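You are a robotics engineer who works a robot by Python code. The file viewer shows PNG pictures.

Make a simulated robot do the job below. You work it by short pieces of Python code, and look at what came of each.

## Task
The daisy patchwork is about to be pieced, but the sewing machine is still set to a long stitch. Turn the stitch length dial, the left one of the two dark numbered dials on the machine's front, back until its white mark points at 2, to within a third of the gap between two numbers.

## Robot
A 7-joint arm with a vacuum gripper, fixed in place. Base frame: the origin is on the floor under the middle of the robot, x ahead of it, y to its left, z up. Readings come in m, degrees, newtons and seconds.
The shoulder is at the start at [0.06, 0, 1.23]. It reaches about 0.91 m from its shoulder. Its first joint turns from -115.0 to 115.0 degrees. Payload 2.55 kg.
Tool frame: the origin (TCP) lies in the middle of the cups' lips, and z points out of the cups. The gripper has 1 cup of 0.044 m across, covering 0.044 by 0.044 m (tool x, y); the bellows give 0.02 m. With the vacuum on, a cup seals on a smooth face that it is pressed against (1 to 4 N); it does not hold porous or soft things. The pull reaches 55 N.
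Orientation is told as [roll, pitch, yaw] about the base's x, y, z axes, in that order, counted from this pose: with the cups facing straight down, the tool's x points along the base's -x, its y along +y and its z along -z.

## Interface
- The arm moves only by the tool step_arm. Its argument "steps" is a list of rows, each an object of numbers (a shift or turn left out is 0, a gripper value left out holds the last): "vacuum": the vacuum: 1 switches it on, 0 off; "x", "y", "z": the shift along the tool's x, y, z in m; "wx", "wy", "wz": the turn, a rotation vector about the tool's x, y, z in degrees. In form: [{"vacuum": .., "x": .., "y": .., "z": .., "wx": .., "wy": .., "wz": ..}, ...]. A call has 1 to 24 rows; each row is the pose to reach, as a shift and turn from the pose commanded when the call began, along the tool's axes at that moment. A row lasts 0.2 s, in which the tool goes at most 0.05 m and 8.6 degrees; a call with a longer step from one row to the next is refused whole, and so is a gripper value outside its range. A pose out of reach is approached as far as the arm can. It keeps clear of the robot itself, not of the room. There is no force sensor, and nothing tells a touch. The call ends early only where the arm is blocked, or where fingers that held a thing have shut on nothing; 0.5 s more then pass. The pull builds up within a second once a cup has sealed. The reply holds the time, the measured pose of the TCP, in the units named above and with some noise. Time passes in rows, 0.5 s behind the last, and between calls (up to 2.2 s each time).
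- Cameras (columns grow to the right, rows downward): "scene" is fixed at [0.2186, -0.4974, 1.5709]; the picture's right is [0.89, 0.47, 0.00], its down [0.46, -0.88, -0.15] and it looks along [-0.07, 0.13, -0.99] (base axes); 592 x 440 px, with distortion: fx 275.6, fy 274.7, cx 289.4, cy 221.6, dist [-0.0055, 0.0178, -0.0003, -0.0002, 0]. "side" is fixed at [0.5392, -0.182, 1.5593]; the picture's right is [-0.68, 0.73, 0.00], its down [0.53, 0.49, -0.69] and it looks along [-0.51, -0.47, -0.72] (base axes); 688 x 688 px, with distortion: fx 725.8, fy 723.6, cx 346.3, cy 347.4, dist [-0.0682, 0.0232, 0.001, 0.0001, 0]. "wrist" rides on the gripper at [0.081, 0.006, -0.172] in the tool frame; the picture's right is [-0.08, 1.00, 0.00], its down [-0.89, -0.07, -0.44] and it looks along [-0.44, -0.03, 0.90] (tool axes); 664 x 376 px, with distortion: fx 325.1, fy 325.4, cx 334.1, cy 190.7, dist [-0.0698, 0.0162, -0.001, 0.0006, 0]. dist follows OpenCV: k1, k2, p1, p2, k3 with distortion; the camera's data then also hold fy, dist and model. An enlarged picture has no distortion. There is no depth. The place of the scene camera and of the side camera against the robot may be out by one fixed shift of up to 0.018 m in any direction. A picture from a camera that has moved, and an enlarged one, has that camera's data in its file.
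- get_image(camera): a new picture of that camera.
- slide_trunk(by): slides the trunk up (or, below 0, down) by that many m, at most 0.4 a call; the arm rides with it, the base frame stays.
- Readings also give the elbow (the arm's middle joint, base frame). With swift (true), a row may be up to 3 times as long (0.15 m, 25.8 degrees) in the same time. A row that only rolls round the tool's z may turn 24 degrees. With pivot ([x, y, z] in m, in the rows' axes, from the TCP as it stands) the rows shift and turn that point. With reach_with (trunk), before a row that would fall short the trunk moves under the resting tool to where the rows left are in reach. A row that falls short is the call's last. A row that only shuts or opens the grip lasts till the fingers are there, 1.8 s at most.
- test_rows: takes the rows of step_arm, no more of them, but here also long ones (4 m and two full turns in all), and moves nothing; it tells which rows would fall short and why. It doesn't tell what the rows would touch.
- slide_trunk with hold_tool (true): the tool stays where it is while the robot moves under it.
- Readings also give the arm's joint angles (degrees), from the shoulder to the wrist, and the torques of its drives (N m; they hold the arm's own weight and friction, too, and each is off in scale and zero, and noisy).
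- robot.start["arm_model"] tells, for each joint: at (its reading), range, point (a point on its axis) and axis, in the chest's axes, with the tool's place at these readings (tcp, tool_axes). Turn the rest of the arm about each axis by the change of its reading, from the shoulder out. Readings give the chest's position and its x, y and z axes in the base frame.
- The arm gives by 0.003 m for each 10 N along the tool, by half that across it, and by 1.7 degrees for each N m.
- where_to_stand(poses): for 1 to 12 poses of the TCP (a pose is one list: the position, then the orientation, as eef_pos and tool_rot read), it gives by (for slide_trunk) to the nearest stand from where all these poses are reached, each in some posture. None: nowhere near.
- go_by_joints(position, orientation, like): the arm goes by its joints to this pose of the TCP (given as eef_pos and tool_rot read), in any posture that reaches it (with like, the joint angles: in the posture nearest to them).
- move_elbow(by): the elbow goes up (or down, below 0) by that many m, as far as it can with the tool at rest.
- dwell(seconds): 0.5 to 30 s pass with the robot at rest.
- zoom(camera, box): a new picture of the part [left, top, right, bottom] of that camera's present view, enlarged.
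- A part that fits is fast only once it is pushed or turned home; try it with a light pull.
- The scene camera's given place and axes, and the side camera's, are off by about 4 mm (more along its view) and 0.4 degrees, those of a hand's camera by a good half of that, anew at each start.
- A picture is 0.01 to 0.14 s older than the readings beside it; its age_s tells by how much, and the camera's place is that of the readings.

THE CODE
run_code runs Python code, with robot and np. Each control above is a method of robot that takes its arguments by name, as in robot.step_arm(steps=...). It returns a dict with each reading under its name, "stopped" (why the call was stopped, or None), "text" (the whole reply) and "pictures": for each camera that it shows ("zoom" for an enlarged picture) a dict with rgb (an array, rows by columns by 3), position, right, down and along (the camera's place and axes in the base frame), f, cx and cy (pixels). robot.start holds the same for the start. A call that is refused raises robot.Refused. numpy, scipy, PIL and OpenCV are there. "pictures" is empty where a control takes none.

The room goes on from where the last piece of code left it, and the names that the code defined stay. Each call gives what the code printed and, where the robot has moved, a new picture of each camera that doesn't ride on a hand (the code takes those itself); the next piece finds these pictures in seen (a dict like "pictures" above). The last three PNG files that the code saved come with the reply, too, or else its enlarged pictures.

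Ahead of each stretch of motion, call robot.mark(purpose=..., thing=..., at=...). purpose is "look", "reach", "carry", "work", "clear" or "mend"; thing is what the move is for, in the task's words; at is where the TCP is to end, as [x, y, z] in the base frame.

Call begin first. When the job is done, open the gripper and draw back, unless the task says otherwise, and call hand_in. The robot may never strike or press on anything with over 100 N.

Request:
begin()

```text
The code runs in /workdir/runs/start0.
time: 0.0
eef_pos: [-0.0719, -0.3917, 1.0892]
tool_rot: [0.0, -0.1, 0.0]
joint angles: [108.5, 16.5, 4.0, 104.5, 0.0, 55.0, -108.5]
joint torques: [0.02, -11.3, -11.76, -7.48, 0.09, -0.02, 0.05]
elbow: [0.0183, -0.1285, 1.5127]
trunk travel left (down, up): [-0.782, 0.208]
chest position: [-0.0015, -0.0011, 1.2304]
chest axes: [[1.0, 0.0002, 0.0012], [-0.0002, 1.0, 0.0003], [-0.0012, -0.0003, 1.0]]
at 0 s; pictures: scene, side
```

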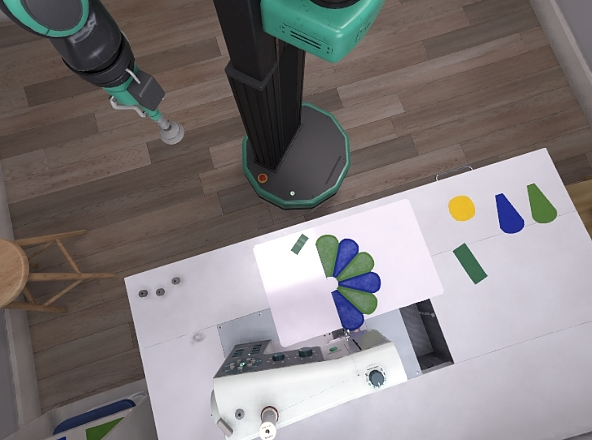

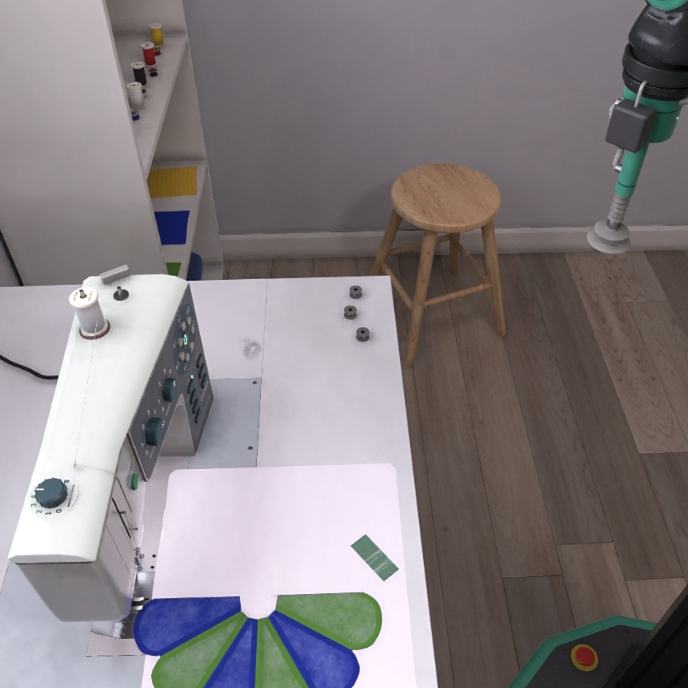

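```python
from PIL import Image
print(robot.start.keys())
print(robot.start['arm_model'])
print(robot.start['text'])
z1=robot.zoom(camera="scene", box=[255,330,335,390])
z2=robot.zoom(camera="side", box=[110,350,230,470])
w=robot.get_image(camera="wrist")
for n,r in (('z1',z1),('z2',z2),('w',w)):
    for k,p in r['pictures'].items():
        print(n,k,{a:b for a,b in p.items() if a!='rgb'},p['rgb'].shape)
        Image.fromarray(p['rgb']).save(n+'.png')
```

```text
dict_keys(['stopped', 'text', 'time', 'eef_pos', 'tool_rot', 'joint angles', 'joint torques', 'elbow', 'trunk travel left (down, up)', 'chest position', 'chest axes', 'pictures', 'arm_model'])
{'at': [108.49, 16.48, 3.98, 104.55, -0.01, 54.99, -108.49], 'range': [[-112.0, 112.0], [-18.0, 155.0], [-26.0, 95.0], [2.0, 147.0], [-164.0, 164.0], [-115.0, 55.0], [-172.0, 172.0]], 'point': [[0.0613, 0.0004, -0.0999], [0.0614, 0.0004, 0.0001], [0.0475, -0.0418, 0.1506], [0.0196, -0.1255, 0.2851], [-0.0132, -0.2236, 0.2564], [-0.0692, -0.3907, 0.1332], [-0.0693, -0.3907, 0.0632]], 'axis': [[-0.0012, -0.0003, -1.0], [0.9484, -0.3171, -0.001], [0.9484, -0.3171, -0.001], [0.9484, -0.3171, -0.001], [-0.2604, -0.777, -0.5731], [0.9484, -0.317, -0.0011], [-0.0013, -0.0003, -1.0]], 'slides': [False, False, False, False, False, False, False], 'tcp': [-0.0695, -0.3908, -0.1398], 'tool_axes': [[-1.0, -0.0002, 0.0013], [-0.0002, 1.0, -0.0003], [-0.0013, -0.0003, -1.0]]}
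time: 0.0
eef_pos: [-0.0719, -0.3917, 1.0892]
tool_rot: [0.0, -0.1, 0.0]
joint angles: [108.5, 16.5, 4.0, 104.5, 0.0, 55.0, -108.5]
joint torques: [0.02, -11.3, -11.76, -7.48, 0.09, -0.02, 0.05]
elbow: [0.0183, -0.1285, 1.5127]
trunk travel left (down, up): [-0.782, 0.208]
chest position: [-0.0015, -0.0011, 1.2304]
chest axes: [[1.0, 0.0002, 0.0012], [-0.0002, 1.0, 0.0003], [-0.0012, -0.0003, 1.0]]
z1 zoom {'position': array([ 0.2186, -0.4974,  1.5709]), 'right': array([0.8852, 0.4652, 0.    ]), 'down': array([ 0.4601, -0.8754, -0.1481]), 'along': array([-0.0689,  0.1311, -0.989 ]), 'f': 2034.9, 'cx': 254.5, 'cy': -804.0, 'age_s': 0.035} (444, 592, 3)
z2 zoom {'position': array([ 0.5392, -0.182 ,  1.5593]), 'right': array([-0.6847,  0.7288,  0.    ]), 'down': array([ 0.5256,  0.4937, -0.6928]), 'along': array([-0.505 , -0.4744, -0.7211]), 'f': 4097.3, 'cx': 1345.6, 'cy': -13.1, 'age_s': 0.039} (688, 688, 3)
w wrist {'position': array([-0.154 , -0.3843,  1.2604]), 'right': array([7.860e-02, 9.969e-01, 4.000e-04]), 'down': array([ 0.8921, -0.0705,  0.4463]), 'along': array([ 0.445 , -0.0348, -0.8949]), 'f': 325.1, 'cx': 334.1, 'cy': 190.7, 'fy': 325.4, 'dist': array([-0.0698,  0.0162, -0.001 ,  0.0006,  0.    ]), 'model': 'radial', 'age_s': 0.023} (376, 664, 3)
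at 0 s; pictures: z1.png, z2.png, w.png
```

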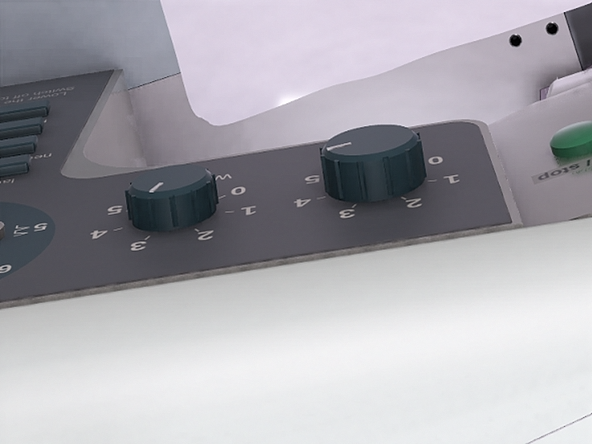

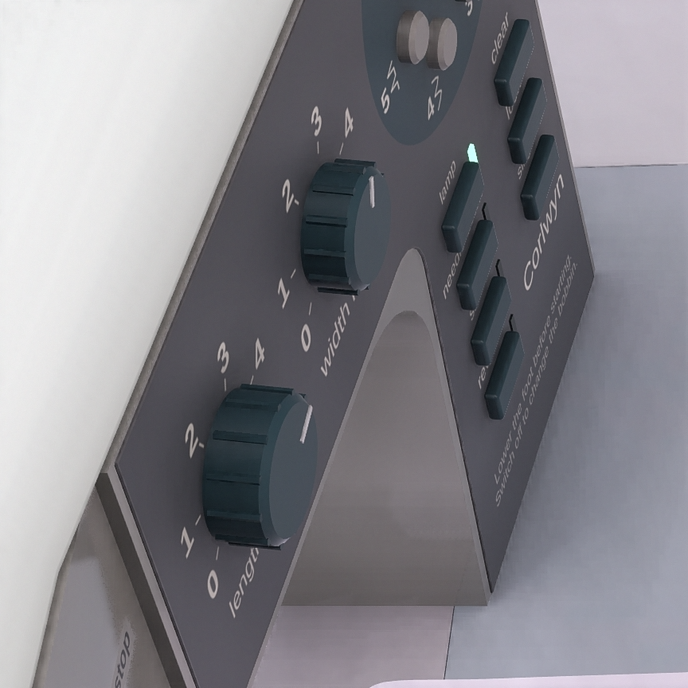

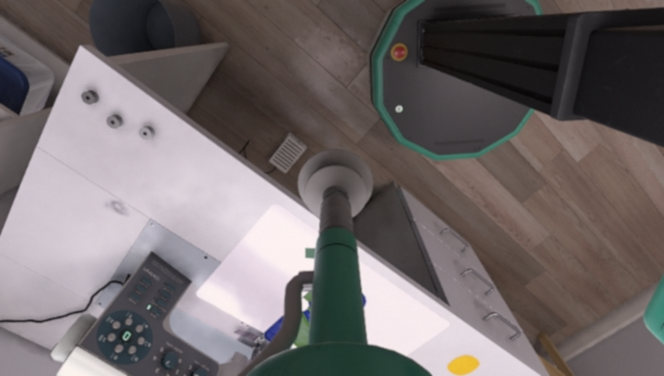

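```python
P={}
def zoom(name,cam,box):
    r=robot.zoom(camera=cam, box=box)
    p=r['pictures']['zoom']; P[name]=p
    Image.fromarray(p['rgb']).save(name+'.png')
    print(name,{a:b for a,b in p.items() if a!='rgb'},p['rgb'].shape)
    return p
P['z1']=z1['pictures']['zoom'];P['z2']=z2['pictures']['zoom']
zoom('a','scene',[285,338,329,371])
zoom('b','side',[122,400,186,464])
zoom('c','wrist',[140,320,240,376])
```

```text
a {'position': array([ 0.2186, -0.4974,  1.5709]), 'right': array([0.8852, 0.4652, 0.    ]), 'down': array([ 0.4601, -0.8754, -0.1481]), 'along': array([-0.0689,  0.1311, -0.989 ]), 'f': 3694.9, 'cx': 59.7, 'cy': -1566.6, 'age_s': 0.035} (444, 592, 3)
b {'position': array([ 0.5392, -0.182 ,  1.5593]), 'right': array([-0.6847,  0.7288,  0.    ]), 'down': array([ 0.5256,  0.4937, -0.6928]), 'along': array([-0.505 , -0.4744, -0.7211]), 'f': 7657.4, 'cx': 2384.9, 'cy': -556.3, 'age_s': 0.039} (688, 688, 3)
c {'position': array([-0.154 , -0.3843,  1.2604]), 'right': array([7.860e-02, 9.969e-01, 4.000e-04]), 'down': array([ 0.8921, -0.0705,  0.4463]), 'along': array([ 0.445 , -0.0348, -0.8949]), 'f': 1956.7, 'cx': 1232.4, 'cy': -791.9, 'age_s': 0.023} (377, 664, 3)
at 0 s; pictures: a.png, b.png, c.png
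```

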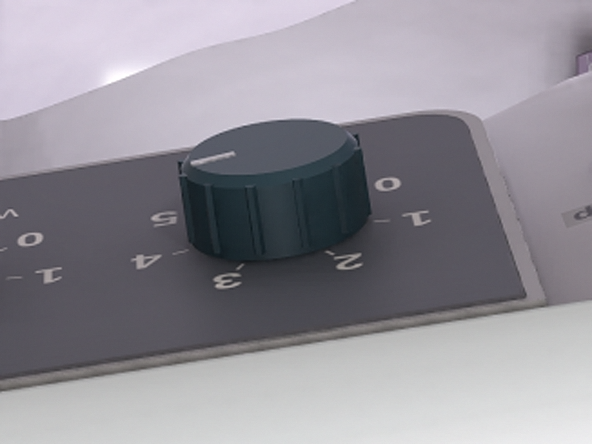

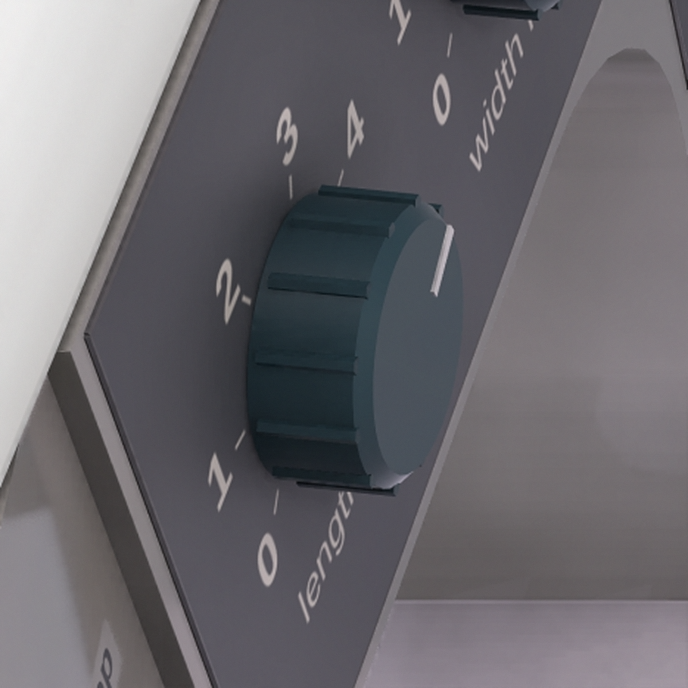

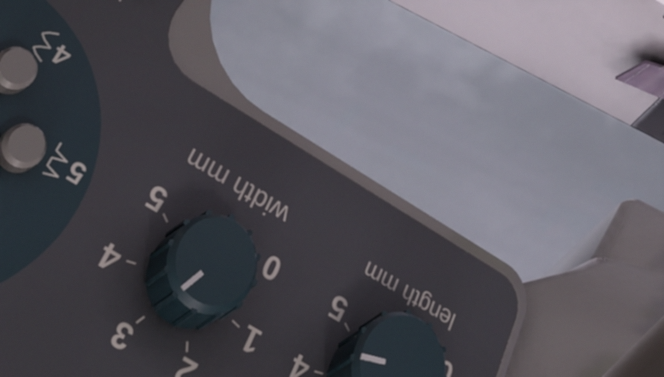

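```python
def ray(p,u,v):
    d=p['right']*(u-p['cx'])/p['f']+p['down']*(v-p['cy'])/p['f']+p['along']
    return np.array(p['position']),d/np.linalg.norm(d)
def tri(obs):
    A=np.zeros((3,3));b=np.zeros(3);R=[]
    for n,u,v in obs:
        o,d=ray(P[n],u,v);M=np.eye(3)-np.outer(d,d);A+=M;b+=M@o;R.append((o,M))
    X=np.linalg.solve(A,b)
    return X,[round(float(np.linalg.norm(M@(X-o)))*1000,1) for o,M in R]
def proj(p,X):
    d=np.array(X)-p['position'];z=d@p['along']
    return np.stack([p['cx']+p['f']*(d@p['right'])/z,p['cy']+p['f']*(d@p['down'])/z],-1)
np.set_printoptions(precision=4,suppress=True)
F={'L0':[('a',388,184),('b',267,559)],'L1':[('a',416,219),('b',219,481)],'L2':[('a',348,262),('b',228,290)],'L3':[('a',227,281),('b',287,137)],'L4':[('a',146,262),('b',355,128)],
'L5':[('a',164,219),('c',338,308)],
'Lmo':[('a',192,162),('b',450,227),('c',360,357)],'Lmi':[('a',235,155),('b',434,295),('c',386,361)],
'W0':[('z1',238,191),('z2',306,339),('c',271,267)],'W1':[('z1',248,211),('z2',284,292),('c',253,339)],'W2':[('z1',205,236),('z2',289,196)],'W3':[('z1',138,246),('z2',317,122),('c',122,335)],'W4':[('z1',99,235),('z2',348,122),('c',110,256)],'W5':[('z1',115,211),('c',156,199)],
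'Wmo':[('z1',151,191),('z2',372,177),('c',183,289)],'Wmi':[('z1',161,183),('z2',373,207),('c',202,272)]}
for k,o in F.items():
    o2=[x for x in o if x[0]!='c']
    print(k,tri(o), tri(o2) if len(o2)>1 else '')
```

```text
L0 (array([ 0.3563, -0.6439,  0.9306]), [0.1, 0.1]) (array([ 0.3563, -0.6439,  0.9306]), [0.1, 0.1])
L1 (array([ 0.359 , -0.6426,  0.9476]), [0.0, 0.0]) (array([ 0.359 , -0.6426,  0.9476]), [0.0, 0.0])
L2 (array([ 0.3491, -0.6497,  0.9625]), [0.0, 0.0]) (array([ 0.3491, -0.6497,  0.9625]), [0.0, 0.0])
L3 (array([ 0.3338, -0.6608,  0.9628]), [0.1, 0.1]) (array([ 0.3338, -0.6608,  0.9628]), [0.1, 0.1])
L4 (array([ 0.3237, -0.6679,  0.949 ]), [0.0, 0.0]) (array([ 0.3237, -0.6679,  0.949 ]), [0.0, 0.0])
L5 (array([ 0.329 , -0.6674,  0.9185]), [1.6, 1.6]) 
Lmo (array([ 0.3234, -0.6533,  0.9396]), [1.4, 3.8, 4.0]) (array([ 0.3238, -0.652 ,  0.9468]), [0.3, 0.3])
Lmi (array([ 0.3293, -0.6493,  0.9372]), [1.7, 3.8, 4.3]) (array([ 0.3296, -0.6482,  0.9445]), [0.0, 0.0])
W0 (array([ 0.3082, -0.68  ,  0.9234]), [1.4, 3.7, 4.2]) (array([ 0.3086, -0.679 ,  0.9302]), [0.1, 0.1])
W1 (array([ 0.3109, -0.678 ,  0.9418]), [1.5, 3.9, 4.7]) (array([ 0.3111, -0.6773,  0.9483]), [0.1, 0.1])
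W2 (array([ 0.3013, -0.6846,  0.9626]), [0.0, 0.0]) (array([ 0.3013, -0.6846,  0.9626]), [0.0, 0.0])
W3 (array([ 0.2857, -0.6965,  0.9565]), [1.4, 4.0, 4.8]) (array([ 0.286 , -0.6957,  0.963 ]), [0.2, 0.2])
W4 (array([ 0.2756, -0.7037,  0.9424]), [1.5, 4.3, 5.1]) (array([ 0.2761, -0.7026,  0.9498]), [0.2, 0.2])
W5 (array([ 0.2808, -0.7022,  0.9193]), [2.2, 2.2]) 
Wmo (array([ 0.283 , -0.6849,  0.9469]), [1.3, 4.0, 4.8]) (array([ 0.2834, -0.6841,  0.9536]), [0.3, 0.3])
Wmi (array([ 0.2851, -0.6835,  0.9409]), [1.3, 3.9, 4.6]) (array([ 0.2855, -0.6826,  0.9475]), [0.3, 0.3])
at 0 s; pictures: none, as the robot has not moved
```

```python
zoom('d','side',[570,170,660,260])
zoom('e','scene',[90,60,210,150])
zoom('f','scene',[200,290,420,440])
```

```text
d {'position': array([ 0.5392, -0.182 ,  1.5593]), 'right': array([-0.6847,  0.7288,  0.    ]), 'down': array([ 0.5256,  0.4937, -0.6928]), 'along': array([-0.505 , -0.4744, -0.7211]), 'f': 5343.0, 'cx': -1659.3, 'cy': 1335.8, 'age_s': 0.039} (688, 688, 3)
e {'position': array([ 0.2186, -0.4974,  1.5709]), 'right': array([0.8852, 0.4652, 0.    ]), 'down': array([ 0.4601, -0.8754, -0.1481]), 'along': array([-0.0689,  0.1311, -0.989 ]), 'f': 1354.8, 'cx': 979.1, 'cy': 795.5, 'age_s': 0.035} (444, 592, 3)
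f {'position': array([ 0.2186, -0.4974,  1.5709]), 'right': array([0.8852, 0.4652, 0.    ]), 'down': array([ 0.4601, -0.8754, -0.1481]), 'along': array([-0.0689,  0.1311, -0.989 ]), 'f': 741.3, 'cx': 240.4, 'cy': -160.2, 'age_s': 0.035} (444, 592, 3)
at 0 s; pictures: d.png, e.png, f.png
```

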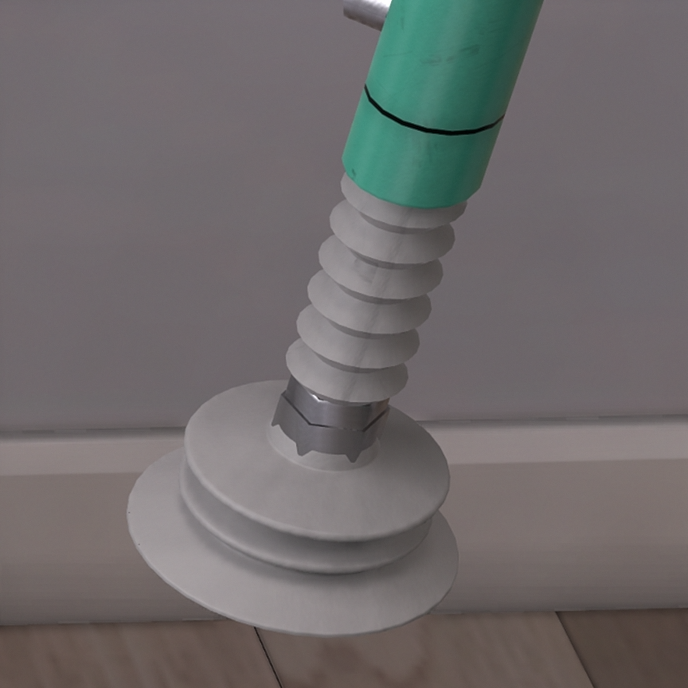

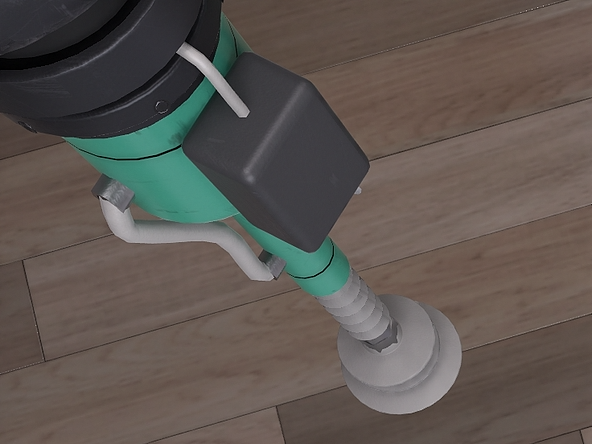

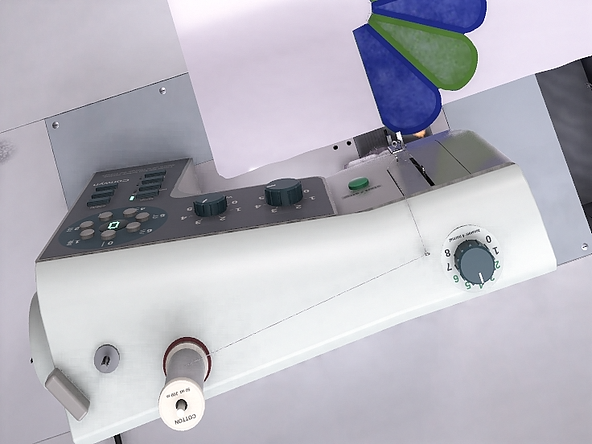

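```python
from scipy.optimize import least_squares
from scipy.spatial.transform import Rotation as Rot
import cv2
def onplane(p,u,v,X0,n):
    o,d=ray(p,u,v);return o+d*((np.array(X0)-o)@n)/(d@n)
def circ_res(C,n,r,pts):
    return [np.linalg.norm(onplane(P[k],u,v,C,n)-C)-r for k,u,v in pts]
cup=[('d',127,512),('d',140,477),('d',165,455),('d',140,555),('d',200,607),('d',270,631),('d',330,637),('d',400,624),('d',445,592),('d',458,557),('d',447,520),
('e',462,355),('e',455,330),('e',435,310),('e',452,387),('e',430,407),('e',400,414),('e',370,408),('e',350,388)]
s=least_squares(lambda x:circ_res(x[:3],np.array([0,0,1.]),x[3],cup),[-0.07,-0.39,1.09,0.022])
print(s.x,np.array(s.fun)*1000, 'shift',np.array(robot.start['eef_pos'])-s.x[:3])
cupC=s.x.copy()
N=np.array([tri([x for x in F[k] if x[0]!='c'])[0] for k in ['L0','L1','L2','L3','L4','W0','W1','W2','W3','W4']])
c0=N.mean(0);n=np.linalg.svd(N-c0)[2][2];n*=np.sign(n[1]);print('n',n,np.degrees(np.arctan2(n[1],n[0])),(N-c0)@n*1000)
n[2]=0;n/=np.linalg.norm(n);up=np.array([0,0,1.]);rt=np.cross(up,n)  # right, seen from the front
print('rt',rt)
s=least_squares(lambda x:[np.linalg.norm(X-(c0+x[0]*rt+x[1]*up))-x[2] for X in N[:5]],[-0.03,0,0.02]);print(s.x,s.fun)
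Cp=c0+s.x[0]*rt+s.x[1]*up;print('panel centre',Cp)
ang=lambda v:np.degrees(np.arctan2(v@rt,v@up))
print([round(ang(X-Cp),1) for X in N[:5]])
mo=tri(F['Lmo'][:2])[0];mi=tri(F['Lmi'][:2])[0]
print('mark h',(mo-Cp)@n,(mi-Cp)@n,'ang',ang(mo-Cp),ang(mi-Cp),ang(mo-mi))
def draw(name,circles,out):
    im=P[name]['rgb'].copy()
    for C,nn,r in circles:
        a=np.cross(nn,[0.3,0.2,0.9]);a/=np.linalg.norm(a);b=np.cross(nn,a)
        t=np.linspace(0,2*np.pi,60)[:,None]
        for u,v in proj(P[name],C+r*(np.cos(t)*a+np.sin(t)*b)): cv2.circle(im,(int(round(u)),int(round(v))),1,(255,0,0),-1)
    Image.fromarray(im).save(out)
h=0.0125
draw('a',[(Cp+h*n,n,0.0132),(Cp,n,0.015)],'oa.png');draw('b',[(Cp+h*n,n,0.0132),(Cp,n,0.015)],'ob.png')
draw('d',[(cupC[:3],up,cupC[3])],'od.png')
```

```text
[-0.0766 -0.3904  1.1034  0.0221] [ 0.0781  0.1647  0.4947  0.2997  0.6983  0.4177  0.1553 -0.3177 -0.3416
  0.1287  0.6275 -0.2032 -0.2895 -0.1514 -0.2184 -0.1933 -0.6398 -0.2438
 -0.4661] shift [ 0.0047 -0.0013 -0.0142]
n [-0.5883  0.8086  0.0092] 126.0376626132835 [ 0.1481 -0.1819  0.0433  0.022   0.1272 -0.1274 -0.0499 -0.0526 -0.0148
  0.086 ]
rt [-0.8086 -0.5883  0.    ]
[-0.0255 -0.0083  0.0224] [-0.0001  0.0001 -0.     -0.0001  0.0001]
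panel centre [ 0.3411 -0.6554  0.9424]
[np.float64(-121.7), np.float64(-76.6), np.float64(-26.0), np.float64(24.1), np.float64(72.8)]
mark h 0.012903275252072494 0.012612081251444127 ang 70.01393903688464 67.46136768752524 71.95347968351794
at 0 s; pictures: oa.png, ob.png, od.png
```

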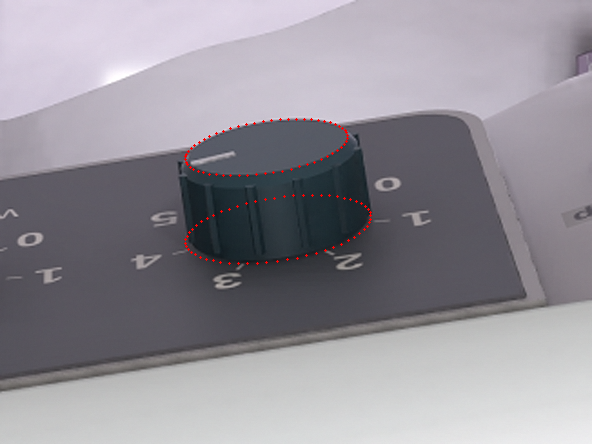

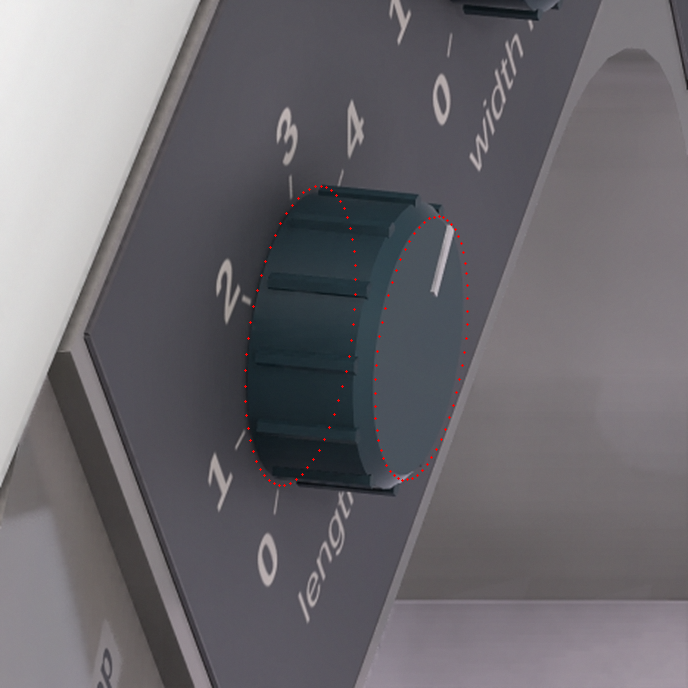

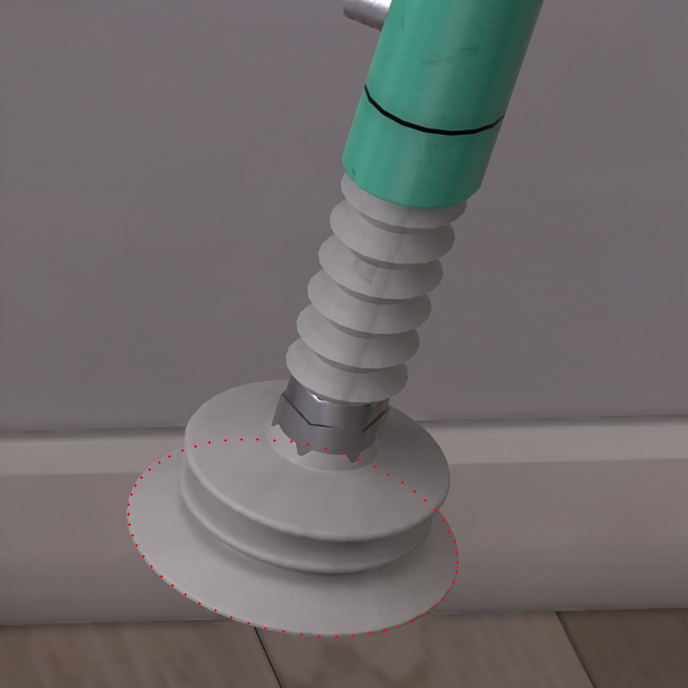

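```python
M=robot.start['arm_model']
chest=np.array(robot.start['chest position']);CA=np.array(robot.start['chest axes'])
def fk(q,pts=False,ch=None):
    ch=chest if ch is None else ch
    R=np.eye(3);t=np.zeros(3);J=[]
    for i in range(7):
        a=np.array(M['axis'][i]);a=a/np.linalg.norm(a);p=np.array(M['point'][i])
        J.append(ch+CA.T@(R@p+t))
        Ri=Rot.from_rotvec(a*np.radians(q[i]-M['at'][i])).as_matrix()
        t=R@(p-Ri@p)+t;R=R@Ri
    X=ch+CA.T@(R@np.array(M['tcp'])+t);T=CA.T@R@np.array(M['tool_axes']).T
    return (X,T,J) if pts else (X,T)
R0=np.diag([-1.,1,-1])
def rpy2R(r): return Rot.from_euler('xyz',r,degrees=True).as_matrix()@R0
def R2rpy(R): return Rot.from_matrix(R@R0.T).as_euler('xyz',degrees=True)
def toolR(a,nn=None):
    nn=n if nn is None else nn
    r_=np.cross(up,nn);r_/=np.linalg.norm(r_);u_=np.cross(nn,r_)
    z=-nn;x=np.cos(np.radians(a))*u_+np.sin(np.radians(a))*r_
    return np.stack([x,np.cross(z,x),z],1)
lo,hi=np.array(M['range']).T
def ik(X,R,q0):
    f=lambda q:np.r_[(fk(q)[0]-X)*1000,Rot.from_matrix(fk(q)[1]@R.T).as_rotvec()*300,(q-q0)*0.003]
    s=least_squares(f,np.clip(q0,lo+.01,hi-.01),bounds=(lo,hi));return s.x,np.linalg.norm(s.fun[:6])
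shift=np.array([0.0047,-0.0013,-0.0142])
for k in ['Lmo','Lmi','W0','W3']:
    X=tri(F[k][:2])[0]+shift;o,d=ray(P['c'],*F[k][2][1:]);print(k,(np.eye(3)-np.outer(d,d))@(o-X)*1000)
Cf=Cp+h*n+shift;print(Cf)
q0=np.array(robot.start['joint angles'])
for a in [126,100,75,50,25,0,-25,-50]:
    for dd in [0.10,-0.01]:
        q,e=ik(Cf+dd*n,toolR(a),np.array([70,30,10,100,0,-50,-60.]));print(a,dd,q.round(1),round(e,2))
# table height from bobbins
P['S']=robot.start['pictures']['scene'];P['D']=robot.start['pictures']['side']
print(tri([('S',124,278),('D',390,277)]),tri([('S',176,281),('D',363,334)]),tri([('S',299,244),('D',374,558)]))
```

```text
Lmo [ 0.2669 -0.1835  0.5447]
Lmi [0.4012 0.3735 0.2946]
W0 [ 0.4341 -0.0077  0.5972]
W3 [0.7265 0.3132 0.7261]
[ 0.3385 -0.6466  0.9282]
126 0.1 [ 80.3  69.1  23.8  84.9 -26.3 -88.  -53. ] 0.0
126 -0.01 [ 74.1  80.5  12.   67.6 -21.2 -71.5 -47. ] 0.0
100 0.1 [ 80.3  68.6  24.9  84.1 -26.3 -87.9 -78.9] 0.0
100 -0.01 [ 74.1  80.3  12.7  67.2 -21.3 -71.4 -72.9] 0.0
75 0.1 [  80.3   68.    26.    83.4  -26.3  -87.7 -103.9] 0.0
75 -0.01 [ 74.1  80.   13.3  66.8 -21.3 -71.3 -97.9] 0.0
50 0.1 [  80.3   67.5   27.2   82.6  -26.3  -87.5 -128.8] 0.0
50 -0.01 [  74.1   79.7   13.9   66.4  -21.3  -71.2 -122.9] 0.0
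25 0.1 [  80.3   66.9   28.4   81.8  -26.3  -87.3 -153.7] 0.0
25 -0.01 [  74.1   79.4   14.6   65.9  -21.3  -71.2 -147.8] 0.0
0 0.1 [  80.3   46.1   79.6   36.7  -27.4  -74.3 -172. ] 0.0
0 -0.01 [  74.1   74.2   27.2   56.4  -21.6  -69.2 -172. ] 0.0
-25 0.1 [  87.1   47.8   95.     2.   -48.4  -61.  -172. ] 64.89
-25 -0.01 [  78.9   68.6   65.6    2.   -42.1  -50.8 -172. ] 50.17
-50 0.1 [  89.1   37.1   95.     2.   -69.9  -50.2 -172. ] 133.86
-50 -0.01 [  81.4   70.2   55.1    2.   -65.   -43.6 -172. ] 112.71
(array([-0.1736, -0.752 ,  0.7795]), [0.8, 0.8]) (array([-0.0361, -0.6877,  0.7914]), [0.4, 0.4]) (array([ 0.2186, -0.4378,  0.78  ]), [0.8, 0.8])
at 0 s; pictures: none, as the robot has not moved
```

```python
A0=132
Xpre=Cf+0.10*n
qp,e=ik(Xpre,toolR(A0),np.array([80,65,20,95,-20,-80,-60.]));print(qp,e,R2rpy(toolR(A0)))
for s_ in np.linspace(0,1,11):
    X,T,J=fk(q0+(qp-q0)*s_,True);print(round(s_,1),X,'dist to face plane',round((X-Cf)@n,3),'wrist',J[5],'elbow',J[3])
print(robot.where_to_stand(poses=[list(map(float,np.r_[Xpre,R2rpy(toolR(A0))])),list(map(float,np.r_[Cf-0.01*n,R2rpy(toolR(A0))])),list(map(float,np.r_[Cf-0.01*n,R2rpy(toolR(A0-100))]))])['text'])
```

```text
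[ 80.28    71.4826  18.9961  88.0404 -26.3157 -88.6701 -47.3414] 5.4943244738423184e-05 [-90.     -42.      36.0377]
0.0 [-0.0708 -0.392   1.0904] dist to face plane 0.447 wrist [-0.0709 -0.392   1.3634] elbow [ 0.0177 -0.1268  1.5154]
0.1 [-0.0748 -0.4511  1.0517] dist to face plane 0.401 wrist [-0.0554 -0.4119  1.3212] elbow [ 0.0159 -0.1576  1.4987]
0.2 [-0.0669 -0.5073  1.0182] dist to face plane 0.351 wrist [-0.0373 -0.427   1.2774] elbow [ 0.0175 -0.1867  1.4788]
0.3 [-0.0463 -0.5581  0.9897] dist to face plane 0.298 wrist [-0.0171 -0.4367  1.2325] elbow [ 0.0223 -0.2135  1.456 ]
0.4 [-0.0136 -0.6004  0.9662] dist to face plane 0.244 wrist [ 0.0044 -0.4408  1.1869] elbow [ 0.03   -0.2376  1.4305]
0.5 [ 0.0298 -0.6314  0.9475] dist to face plane 0.194 wrist [ 0.0264 -0.4391  1.1412] elbow [ 0.0402 -0.2584  1.4029]
0.6 [ 0.0809 -0.6487  0.9337] dist to face plane 0.15 wrist [ 0.0483 -0.4315  1.0958] elbow [ 0.0524 -0.2755  1.3732]
0.7 [ 0.136  -0.6505  0.9249] dist to face plane 0.116 wrist [ 0.0692 -0.418   1.0513] elbow [ 0.0663 -0.2886  1.3421]
0.8 [ 0.1905 -0.6366  0.9211] dist to face plane 0.095 wrist [ 0.0884 -0.3988  1.0082] elbow [ 0.0811 -0.2973  1.3098]
0.9 [ 0.2399 -0.6076  0.9223] dist to face plane 0.09 wrist [ 0.1053 -0.3744  0.967 ] elbow [ 0.0964 -0.3017  1.2767]
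1.0 [ 0.2796 -0.5657  0.9282] dist to face plane 0.1 wrist [ 0.119  -0.345   0.9281] elbow [ 0.1115 -0.3016  1.2433]
by: -0.1
at 0 s; pictures: scene, side
```

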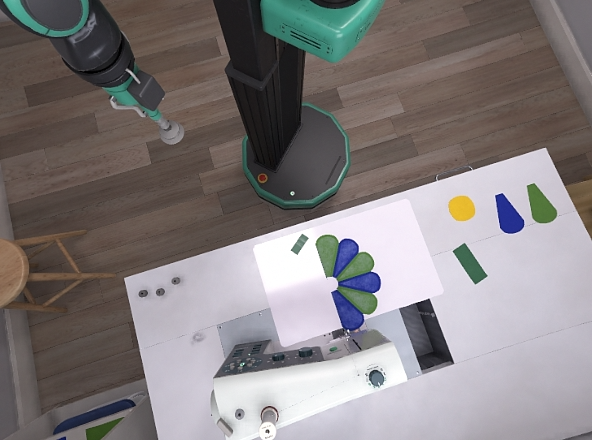

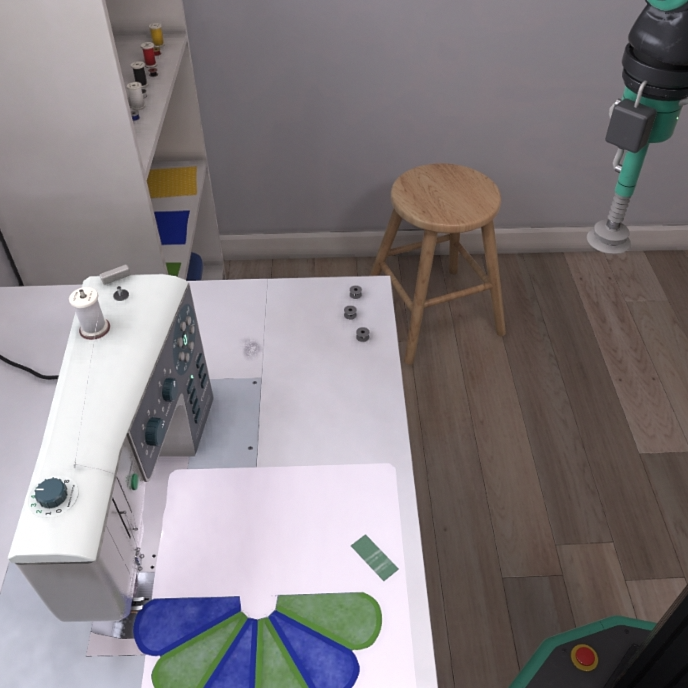

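```python
def pose(X,a): return list(map(float,np.r_[X,R2rpy(toolR(a))]))
for X,a in [(Xpre,A0),(Cf-0.01*n,A0),(Cf-0.01*n,A0-100),(Xpre,A0-100)]:
    print(robot.where_to_stand(poses=[pose(X,a)])['text'])
def row(X0,R0_,X,R,**k):
    d=R0_.T@(X-X0);w=Rot.from_matrix(R0_.T@R).as_rotvec(degrees=True)
    return dict(x=float(d[0]),y=float(d[1]),z=float(d[2]),wx=float(w[0]),wy=float(w[1]),wz=float(w[2]),**k)
Xs=np.array(robot.start['eef_pos']);Rs=rpy2R(robot.start['tool_rot'])
r=robot.test_rows(steps=[row(Xs,Rs,Xpre,toolR(A0)),row(Xs,Rs,Cf-0.01*n,toolR(A0)),row(Xs,Rs,Cf-0.01*n,toolR(A0-50)),row(Xs,Rs,Cf-0.01*n,toolR(A0-100)),row(Xs,Rs,Xpre,toolR(A0-100))])
print(r['text'])
```

```text
by: 0.0
by: -0.1
by: -0.1
by: 0.0
would fall short: row 1, 2, 3, 4, 5 (row 1: joint 2, 7 at its end (1 is at the shoulder); short by 0.2 m and 43.0 degrees; another posture of the arm reaches the last pose; with reach_with the robot looks for a place from which the rows are in reach)
at 0 s; pictures: scene, side
```

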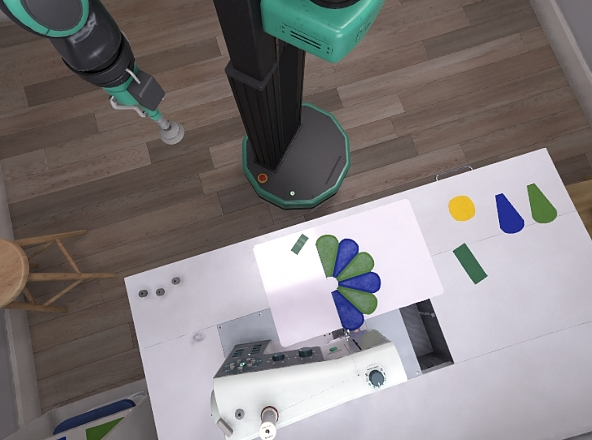

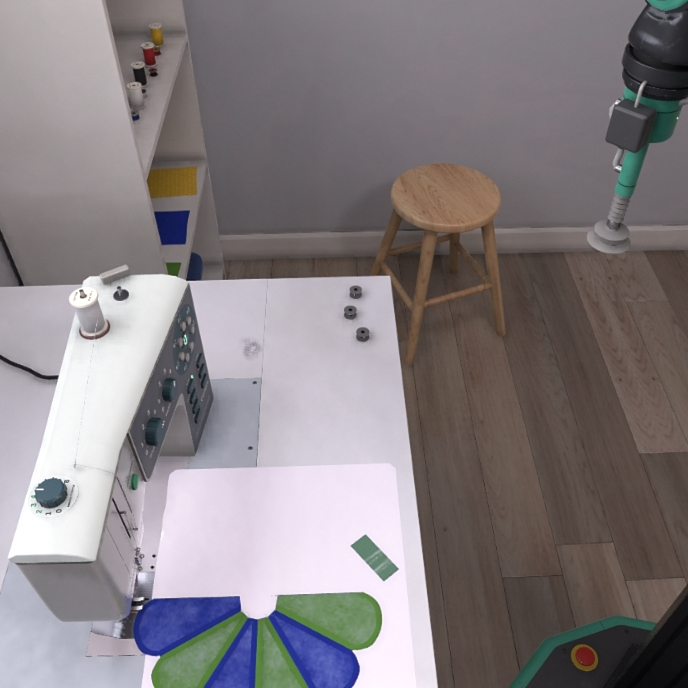

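```python
chest0=chest.copy();chest=chest0+[0,0,-0.1]
qp,e=ik(Xpre,toolR(A0),np.array([80,50,25,95,-20,-80,-50.]));print(qp,e)
for s_ in np.linspace(0,1,11):
    X,T,J=fk(q0+(qp-q0)*s_,True);print(round(s_,1),X,'d',round((X-Cf)@n,3),'cam',X+T@[0.081,0.006,-0.172],'wrist',J[5],'elbow',J[3])
print(ik(Cf-0.01*n,toolR(A0),qp),ik(Cf-0.01*n,toolR(A0-100),qp+[0,0,0,0,0,0,-100]))
```

```text
[ 80.2792  48.8376  26.6595  98.1901 -26.4461 -84.3408 -45.1911] 2.4669307767409804e-05
0.0 [-0.0708 -0.392   0.9904] d 0.447 cam [-0.1518 -0.386   1.1624] wrist [-0.0709 -0.392   1.2634] elbow [ 0.0177 -0.1268  1.4154]
0.1 [-0.0729 -0.444   0.9589] d 0.406 cam [-0.1412 -0.4106  1.1333] wrist [-0.0534 -0.4047  1.2283] elbow [ 0.0183 -0.1489  1.4036]
0.2 [-0.0643 -0.4943  0.9339] d 0.36 cam [-0.1256 -0.4328  1.1031] wrist [-0.0342 -0.4136  1.193 ] elbow [ 0.0213 -0.17    1.3901]
0.3 [-0.0441 -0.5405  0.915 ] d 0.311 cam [-0.1054 -0.4522  1.072 ] wrist [-0.0139 -0.4187  1.1575] elbow [ 0.0264 -0.19    1.3751]
0.4 [-0.0125 -0.58    0.902 ] d 0.26 cam [-0.0807 -0.4684  1.0402] wrist [ 0.007  -0.4197  1.1222] elbow [ 0.0336 -0.2085  1.3587]
0.5 [ 0.0292 -0.61    0.8944] d 0.212 cam [-0.0519 -0.4808  1.008 ] wrist [ 0.0281 -0.4167  1.0873] elbow [ 0.0427 -0.2252  1.341 ]
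0.6 [ 0.0787 -0.6281  0.892 ] d 0.168 cam [-0.0194 -0.4887  0.9762] wrist [ 0.0489 -0.4097  1.0531] elbow [ 0.0534 -0.24    1.3222]
0.7 [ 0.1326 -0.6328  0.8945] d 0.132 cam [ 0.0163 -0.4912  0.9456] wrist [ 0.0688 -0.3989  1.0198] elbow [ 0.0655 -0.2525  1.3024]
0.8 [ 0.1869 -0.6235  0.9016] d 0.108 cam [ 0.0545 -0.4877  0.917 ] wrist [ 0.0874 -0.3843  0.9877] elbow [ 0.0786 -0.2627  1.2818]
0.9 [ 0.2372 -0.6005  0.913 ] d 0.097 cam [ 0.0939 -0.4774  0.8913] wrist [ 0.1043 -0.3662  0.9571] elbow [ 0.0926 -0.2705  1.2604]
1.0 [ 0.2796 -0.5657  0.9282] d 0.1 cam [ 0.133  -0.4597  0.8695] wrist [ 0.119  -0.345   0.9281] elbow [ 0.1071 -0.2756  1.2385]
(array([ 74.0687,  60.1464,  17.6592,  79.7961, -21.5909, -69.0294,
       -39.9388]), np.float64(8.74921655790548e-05)) (array([  74.0742,   60.1306,   17.6582,   79.8054,  -21.5978,  -69.0232,
       -139.9337]), np.float64(8.743669337423044e-05))
at 0 s; pictures: none, as the robot has not moved
```

```python
robot.mark(purpose="reach",thing="stitch length dial",at=[float(v) for v in Xpre])
r=robot.slide_trunk(by=-0.1);print(r['text'])
r=robot.go_by_joints(position=[float(v) for v in Xpre],orientation=[float(v) for v in R2rpy(toolR(A0))],like=[float(v) for v in qp]);print(r['text'],r['stopped'])
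w=robot.get_image(camera='wrist');P['w1']=w['pictures']['wrist'];Image.fromarray(P['w1']['rgb']).save('w1.png')
print(proj(P['w1'],Cf))
```

```text
time: 1.8
eef_pos: [-0.0716, -0.3919, 0.9901]
tool_rot: [0.0, -0.1, 0.0]
joint angles: [108.6, 16.4, 4.1, 104.4, 0.1, 55.1, -108.6]
joint torques: [0.14, -10.7, -11.12, -7.51, 0.06, -0.06, 0.1]
elbow: [0.0172, -0.1261, 1.4138]
trunk travel left (down, up): [-0.682, 0.308]
chest position: [-0.0002, -0.0005, 1.1297]
chest axes: [[1.0, 0.0, 0.0012], [0.0, 1.0, 0.0003], [-0.0012, -0.0003, 1.0]]
time: 6.3
eef_pos: [0.2783, -0.5665, 0.9282]
tool_rot: [-90.1, -42.2, 35.9]
joint angles: [80.2, 46.4, 31.0, 95.4, -26.3, -83.7, -44.7]
joint torques: [-0.33, -14.89, -11.09, -2.94, 0.09, -1.19, 0.01]
elbow: [0.1072, -0.2727, 1.2379]
trunk travel left (down, up): [-0.682, 0.308]
chest position: [-0.0001, -0.0004, 1.1304]
chest axes: [[1.0, 0.0, 0.0003], [0.0, 1.0, 0.0008], [-0.0003, -0.0008, 1.0]] None
[335.4106 135.5636]
at 6 s; pictures: scene, side, w1.png
```

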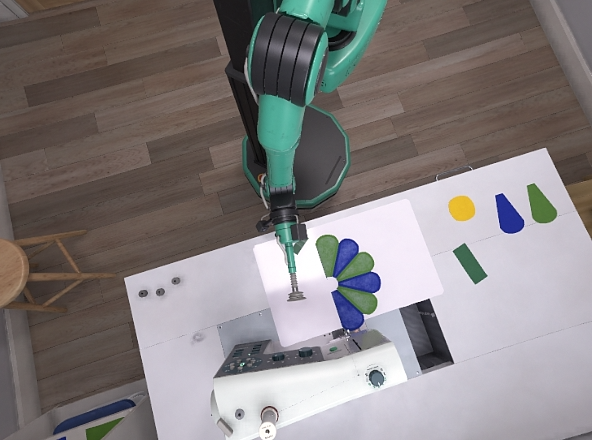

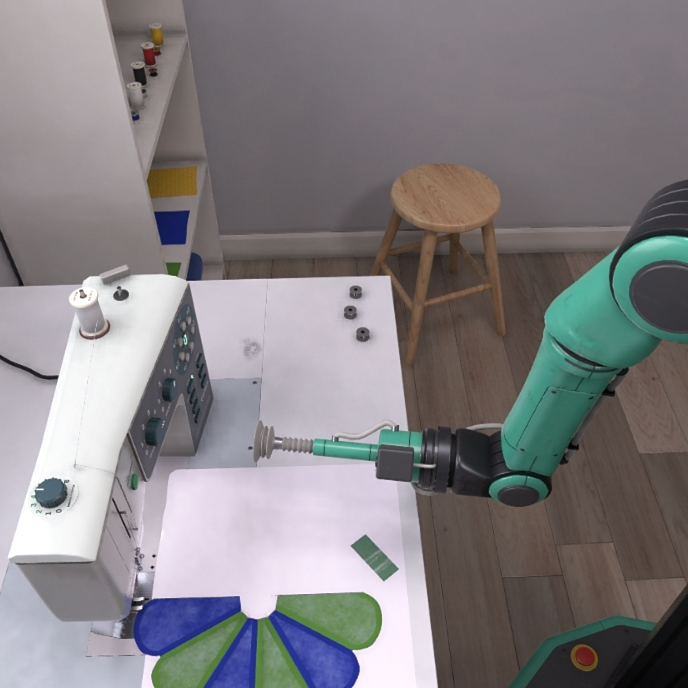

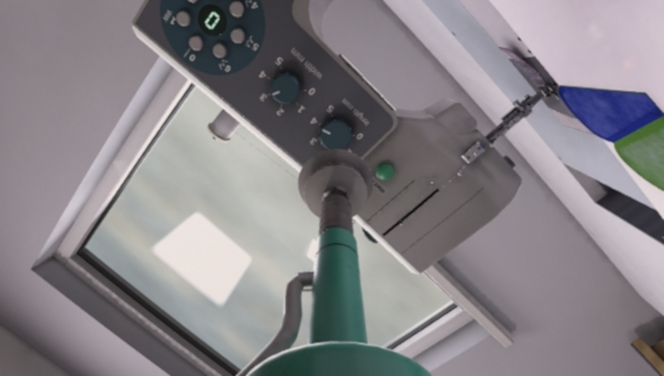

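```python
last=r
zoom('g','wrist',[280,95,390,165])
zoom('h','side',[225,400,305,480])
zoom('i','scene',[272,278,320,314])
Xn=np.array(last['eef_pos']);Rn=rpy2R(last['tool_rot'])
draw('g',[(Cf,n,0.0132),(Cf-h*n,n,0.0224)],'g.png')
draw('h',[(Xn-shift,Rn[:,2],0.022)],'h.png')
draw('i',[(Xn-shift,Rn[:,2],0.022)],'i.png')
```

```text
g {'position': array([ 0.1328, -0.4602,  0.8686]), 'right': array([ 0.5903,  0.4262, -0.6855]), 'down': array([0.2348, 0.7219, 0.651 ]), 'along': array([ 0.7723, -0.5452,  0.3261]), 'f': 1734.0, 'cx': 327.3, 'cy': 513.6, 'age_s': 0.028} (377, 664, 3)
h {'position': array([ 0.5392, -0.182 ,  1.5593]), 'right': array([-0.6847,  0.7288,  0.    ]), 'down': array([ 0.5256,  0.4937, -0.6928]), 'along': array([-0.505 , -0.4744, -0.7211]), 'f': 6192.8, 'cx': 1039.8, 'cy': -450.6, 'age_s': 0.044} (688, 688, 3)
i {'position': array([ 0.2186, -0.4974,  1.5709]), 'right': array([0.8852, 0.4652, 0.    ]), 'down': array([ 0.4601, -0.8754, -0.1481]), 'along': array([-0.0689,  0.1311, -0.989 ]), 'f': 3386.9, 'cx': 214.9, 'cy': -696.1, 'age_s': 0.041} (444, 592, 3)
at 6 s; pictures: g.png, h.png, i.png
```

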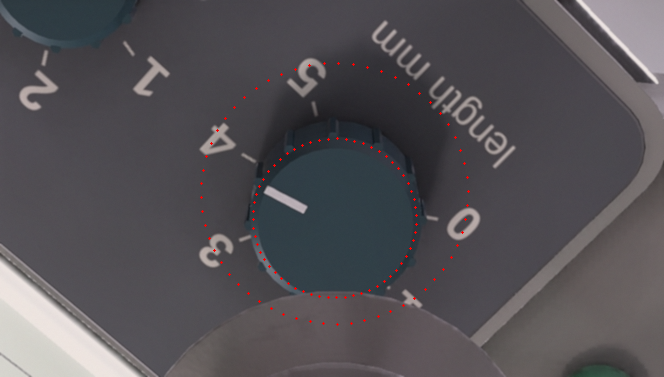

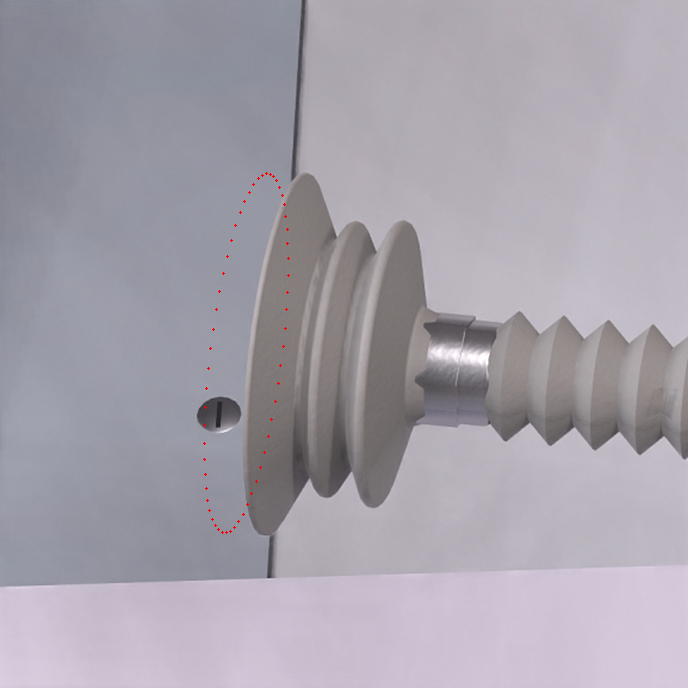

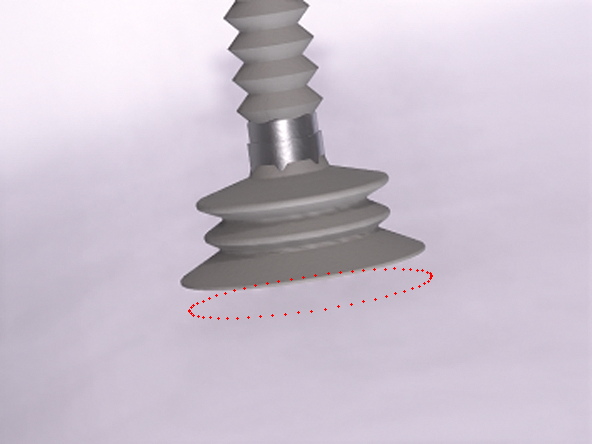

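```python
cup2=[('h',305,173),('h',285,192),('h',263,260),('h',248,350),('h',243,440),('h',248,510),('h',265,535),
('i',181,284),('i',210,290),('i',260,286),('i',320,277),('i',380,265),('i',415,254),('i',426,245)]
s=least_squares(lambda x:circ_res(x[:3],Rn[:,2],0.0221,cup2),Xn-shift+0.0047*n)
print(s.x,(np.array(s.fun)*1000).round(1));cup2C=s.x
d=(Cp+h*n)-cup2C;print('delta: along',-d@n,'right',d@rt,'up',d[2], 'Cf local',Xn+d)
print('ends',tri([('h',285,354),('i',303.5,264.5)]))
# bundle adjustment
Fb={k:list(v) for k,v in F.items()}
Fb['L0'].append(('g',463,224));Fb['L3'].append(('g',216,251));Fb['L4'].append(('g',218,142));Fb['L5'].append(('g',308,77));Fb['Lmo'].append(('g',265,189));Fb['Lmi'].append(('g',306,209));Fb['W1'].append(('g',152,78));Fb['W2'].append(('g',38,92))
camof={'a':0,'z1':0,'e':0,'i':0,'b':1,'z2':1,'d':1,'h':1,'c':2,'g':2}
keys=list(Fb)
def adj(p,ci,x):
    p=dict(p);B=np.stack([p['right'],p['down'],p['along']],1)
    e=x[3+6*ci:9+6*ci];p['position']=p['position']+B@e[:3]+(x[:3] if ci<2 else 0)
    B=B@Rot.from_rotvec(e[3:]).as_matrix();p['right'],p['down'],p['along']=B.T;return p
cupobs=[('d',proj(P['d'],cupC[:3]),Xs,Rs),('e',proj(P['e'],cupC[:3]),Xs,Rs),('h',np.array([285,354.]),Xn,Rn),('i',np.array([303.5,264.5]),Xn,Rn)]
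def res(x):
    out=[x[:3]/0.012]
    for ci in range(3):
        k=1 if ci<2 else .55
        out+=[x[3+6*ci:6+6*ci]/(np.array([.003,.003,.005])*k),x[6+6*ci:9+6*ci]/np.radians(.3*k)]
    out.append([x[21]/0.002])
    for j,k in enumerate(keys):
        X=x[22+3*j:25+3*j]
        for nm,u,v in Fb[k]:
            p=adj(P[nm],camof[nm],x);out.append((proj(p,X)-[u,v])/p['f']*np.linalg.norm(X-p['position'])/0.0003)
    for nm,uv,X,R in cupobs:
        p=adj(P[nm],camof[nm],x);X=X-R[:,2]*x[21];out.append((proj(p,X)-uv)/p['f']*np.linalg.norm(X-p['position'])/0.0007)
    return np.concatenate(out)
x0=np.r_[shift,np.zeros(19),np.concatenate([tri(Fb[k])[0] for k in keys])]
sb=least_squares(res,x0,x_scale=0.001);xb=sb.x;print(sb.cost,xb[:22])
Q={k:xb[22+3*j:25+3*j] for j,k in enumerate(keys)}
N=np.array([Q[k] for k in keys if 'm' not in k]);c0=N.mean(0);n2=np.linalg.svd(N-c0)[2][2];n2*=np.sign(n2[1]);print(n2,np.degrees(np.arctan2(n2[1],n2[0])))
s=least_squares(lambda x:[np.linalg.norm(X-(c0+x[0]*rt+x[1]*up))-x[2] for X in N[:6]],[-0.03,0,0.02]);Cp2=c0+s.x[0]*rt+s.x[1]*up
print(Cp2,s.x,[round(ang(X-Cp2),1) for X in N[:6]],'mark',ang(Q['Lmo']-Q['Lmi']),ang(Q['Lmo']-Cp2),(Q['Lmo']-Cp2)@n,(Q['Lmi']-Cp2)@n)
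Cf2=Cp2+0.0123*n;print(Cf2,Cf);d=Cf2-Xn;print('delta: along',-d@n,'right',d@rt,'up',d[2])
```

```text
[ 0.2705 -0.5609  0.9443] [-0.6  0.8  1.7  1.9  1.2  1.1  0.7  0.7  1.4 -0.4 -2.3 -1.9 -1.2 -0.2]
delta: along 0.10548867768928581 right -0.001505961401094654 up -0.0018676412061492398 Cf local [ 0.3416 -0.6509  0.9263]
ends (array([ 0.2704, -0.5615,  0.9423]), [0.2, 0.2])
11.147368310386552 [ 0.0083 -0.0014 -0.0072  0.0003  0.0003  0.0013 -0.0022 -0.003   0.002
 -0.0001  0.     -0.0003 -0.0028 -0.      0.0042 -0.0006  0.0003 -0.0041
  0.0002 -0.0009  0.0007  0.0007]
[-0.5883  0.8086 -0.0005] 126.0381322092311
[ 0.3493 -0.6602  0.9299] [-0.0296 -0.0045  0.0225] [np.float64(-123.5), np.float64(-77.5), np.float64(-26.1), np.float64(24.2), np.float64(74.6), np.float64(124.4)] mark 72.08624163343954 73.60087801015759 0.01278665094694634 0.012663258833395427
[ 0.3421 -0.6502  0.9299] [ 0.3385 -0.6466  0.9282]
delta: along 0.10520422724140469 right -0.002299636316429288 up 0.001692463785966103
at 6 s; pictures: none, as the robot has not moved
```

```python
Rc=toolR(A0)
lat=-0.0018*rt+0.0007*up
Cf3=Xn-0.105*n+lat
depth=0.008
ds=[0.012,0.035,0.06,0.08,0.093,0.101,0.106,0.110,0.105+depth]
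rows=[]
for i,d_ in enumerate(ds):
    rows.append(row(Xn,Rc,Xn-d_*n+lat*min(1,d_/0.08),Rc,vacuum=1 if d_>0.1 else 0))
print(robot.test_rows(steps=rows)['text'])
robot.mark(purpose="reach",thing="stitch length dial",at=[float(v) for v in Cf3-depth*n])
r=robot.step_arm(steps=rows);print(r['text'],r['stopped']);last=r
print('want',Cf3-depth*n)
zoom('a1','scene',[285,330,329,371]);zoom('b1','side',[122,390,212,470]);zoom('g1','wrist',[260,110,410,240])
```

```text
every row is in reach
time: 8.6
eef_pos: [0.3484, -0.6559, 0.9291]
tool_rot: [-89.7, -42.3, 35.8]
joint angles: [73.7, 57.8, 22.1, 76.5, -21.4, -67.7, -39.4]
joint torques: [0.03, -17.76, -12.64, -5.33, 0.19, -1.18, -0.02]
elbow: [0.1404, -0.284, 1.2055]
joints allow a turn about the tool's z of: [210.0, -130.0]
trunk travel left (down, up): [-0.682, 0.308]
chest position: [0.0003, -0.0007, 1.1304]
chest axes: [[1.0, 0.0, 0.0], [0.0, 1.0, 0.0011], [0.0, -0.0011, 1.0]] None
want [ 0.3462 -0.6568  0.9289]
a1 {'position': array([ 0.2186, -0.4974,  1.5709]), 'right': array([0.8852, 0.4652, 0.    ]), 'down': array([ 0.4601, -0.8754, -0.1481]), 'along': array([-0.0689,  0.1311, -0.989 ]), 'f': 2977.9, 'cx': 105.6, 'cy': -1176.5, 'age_s': 0.04} (444, 592, 3)
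b1 {'position': array([ 0.5392, -0.182 ,  1.5593]), 'right': array([-0.6847,  0.7288,  0.    ]), 'down': array([ 0.5256,  0.4937, -0.6928]), 'along': array([-0.505 , -0.4744, -0.7211]), 'f': 5455.6, 'cx': 1699.8, 'cy': -282.7, 'age_s': 0.044} (688, 688, 3)
g1 {'position': array([ 0.2009, -0.5481,  0.8683]), 'right': array([ 0.5879,  0.4323, -0.6838]), 'down': array([0.2341, 0.7182, 0.6553]), 'along': array([ 0.7744, -0.5453,  0.3209]), 'f': 936.5, 'cx': 329.3, 'cy': 233.8, 'age_s': 0.028} (377, 664, 3)
at 9 s; pictures: scene, side, a1.png, b1.png, g1.png
```

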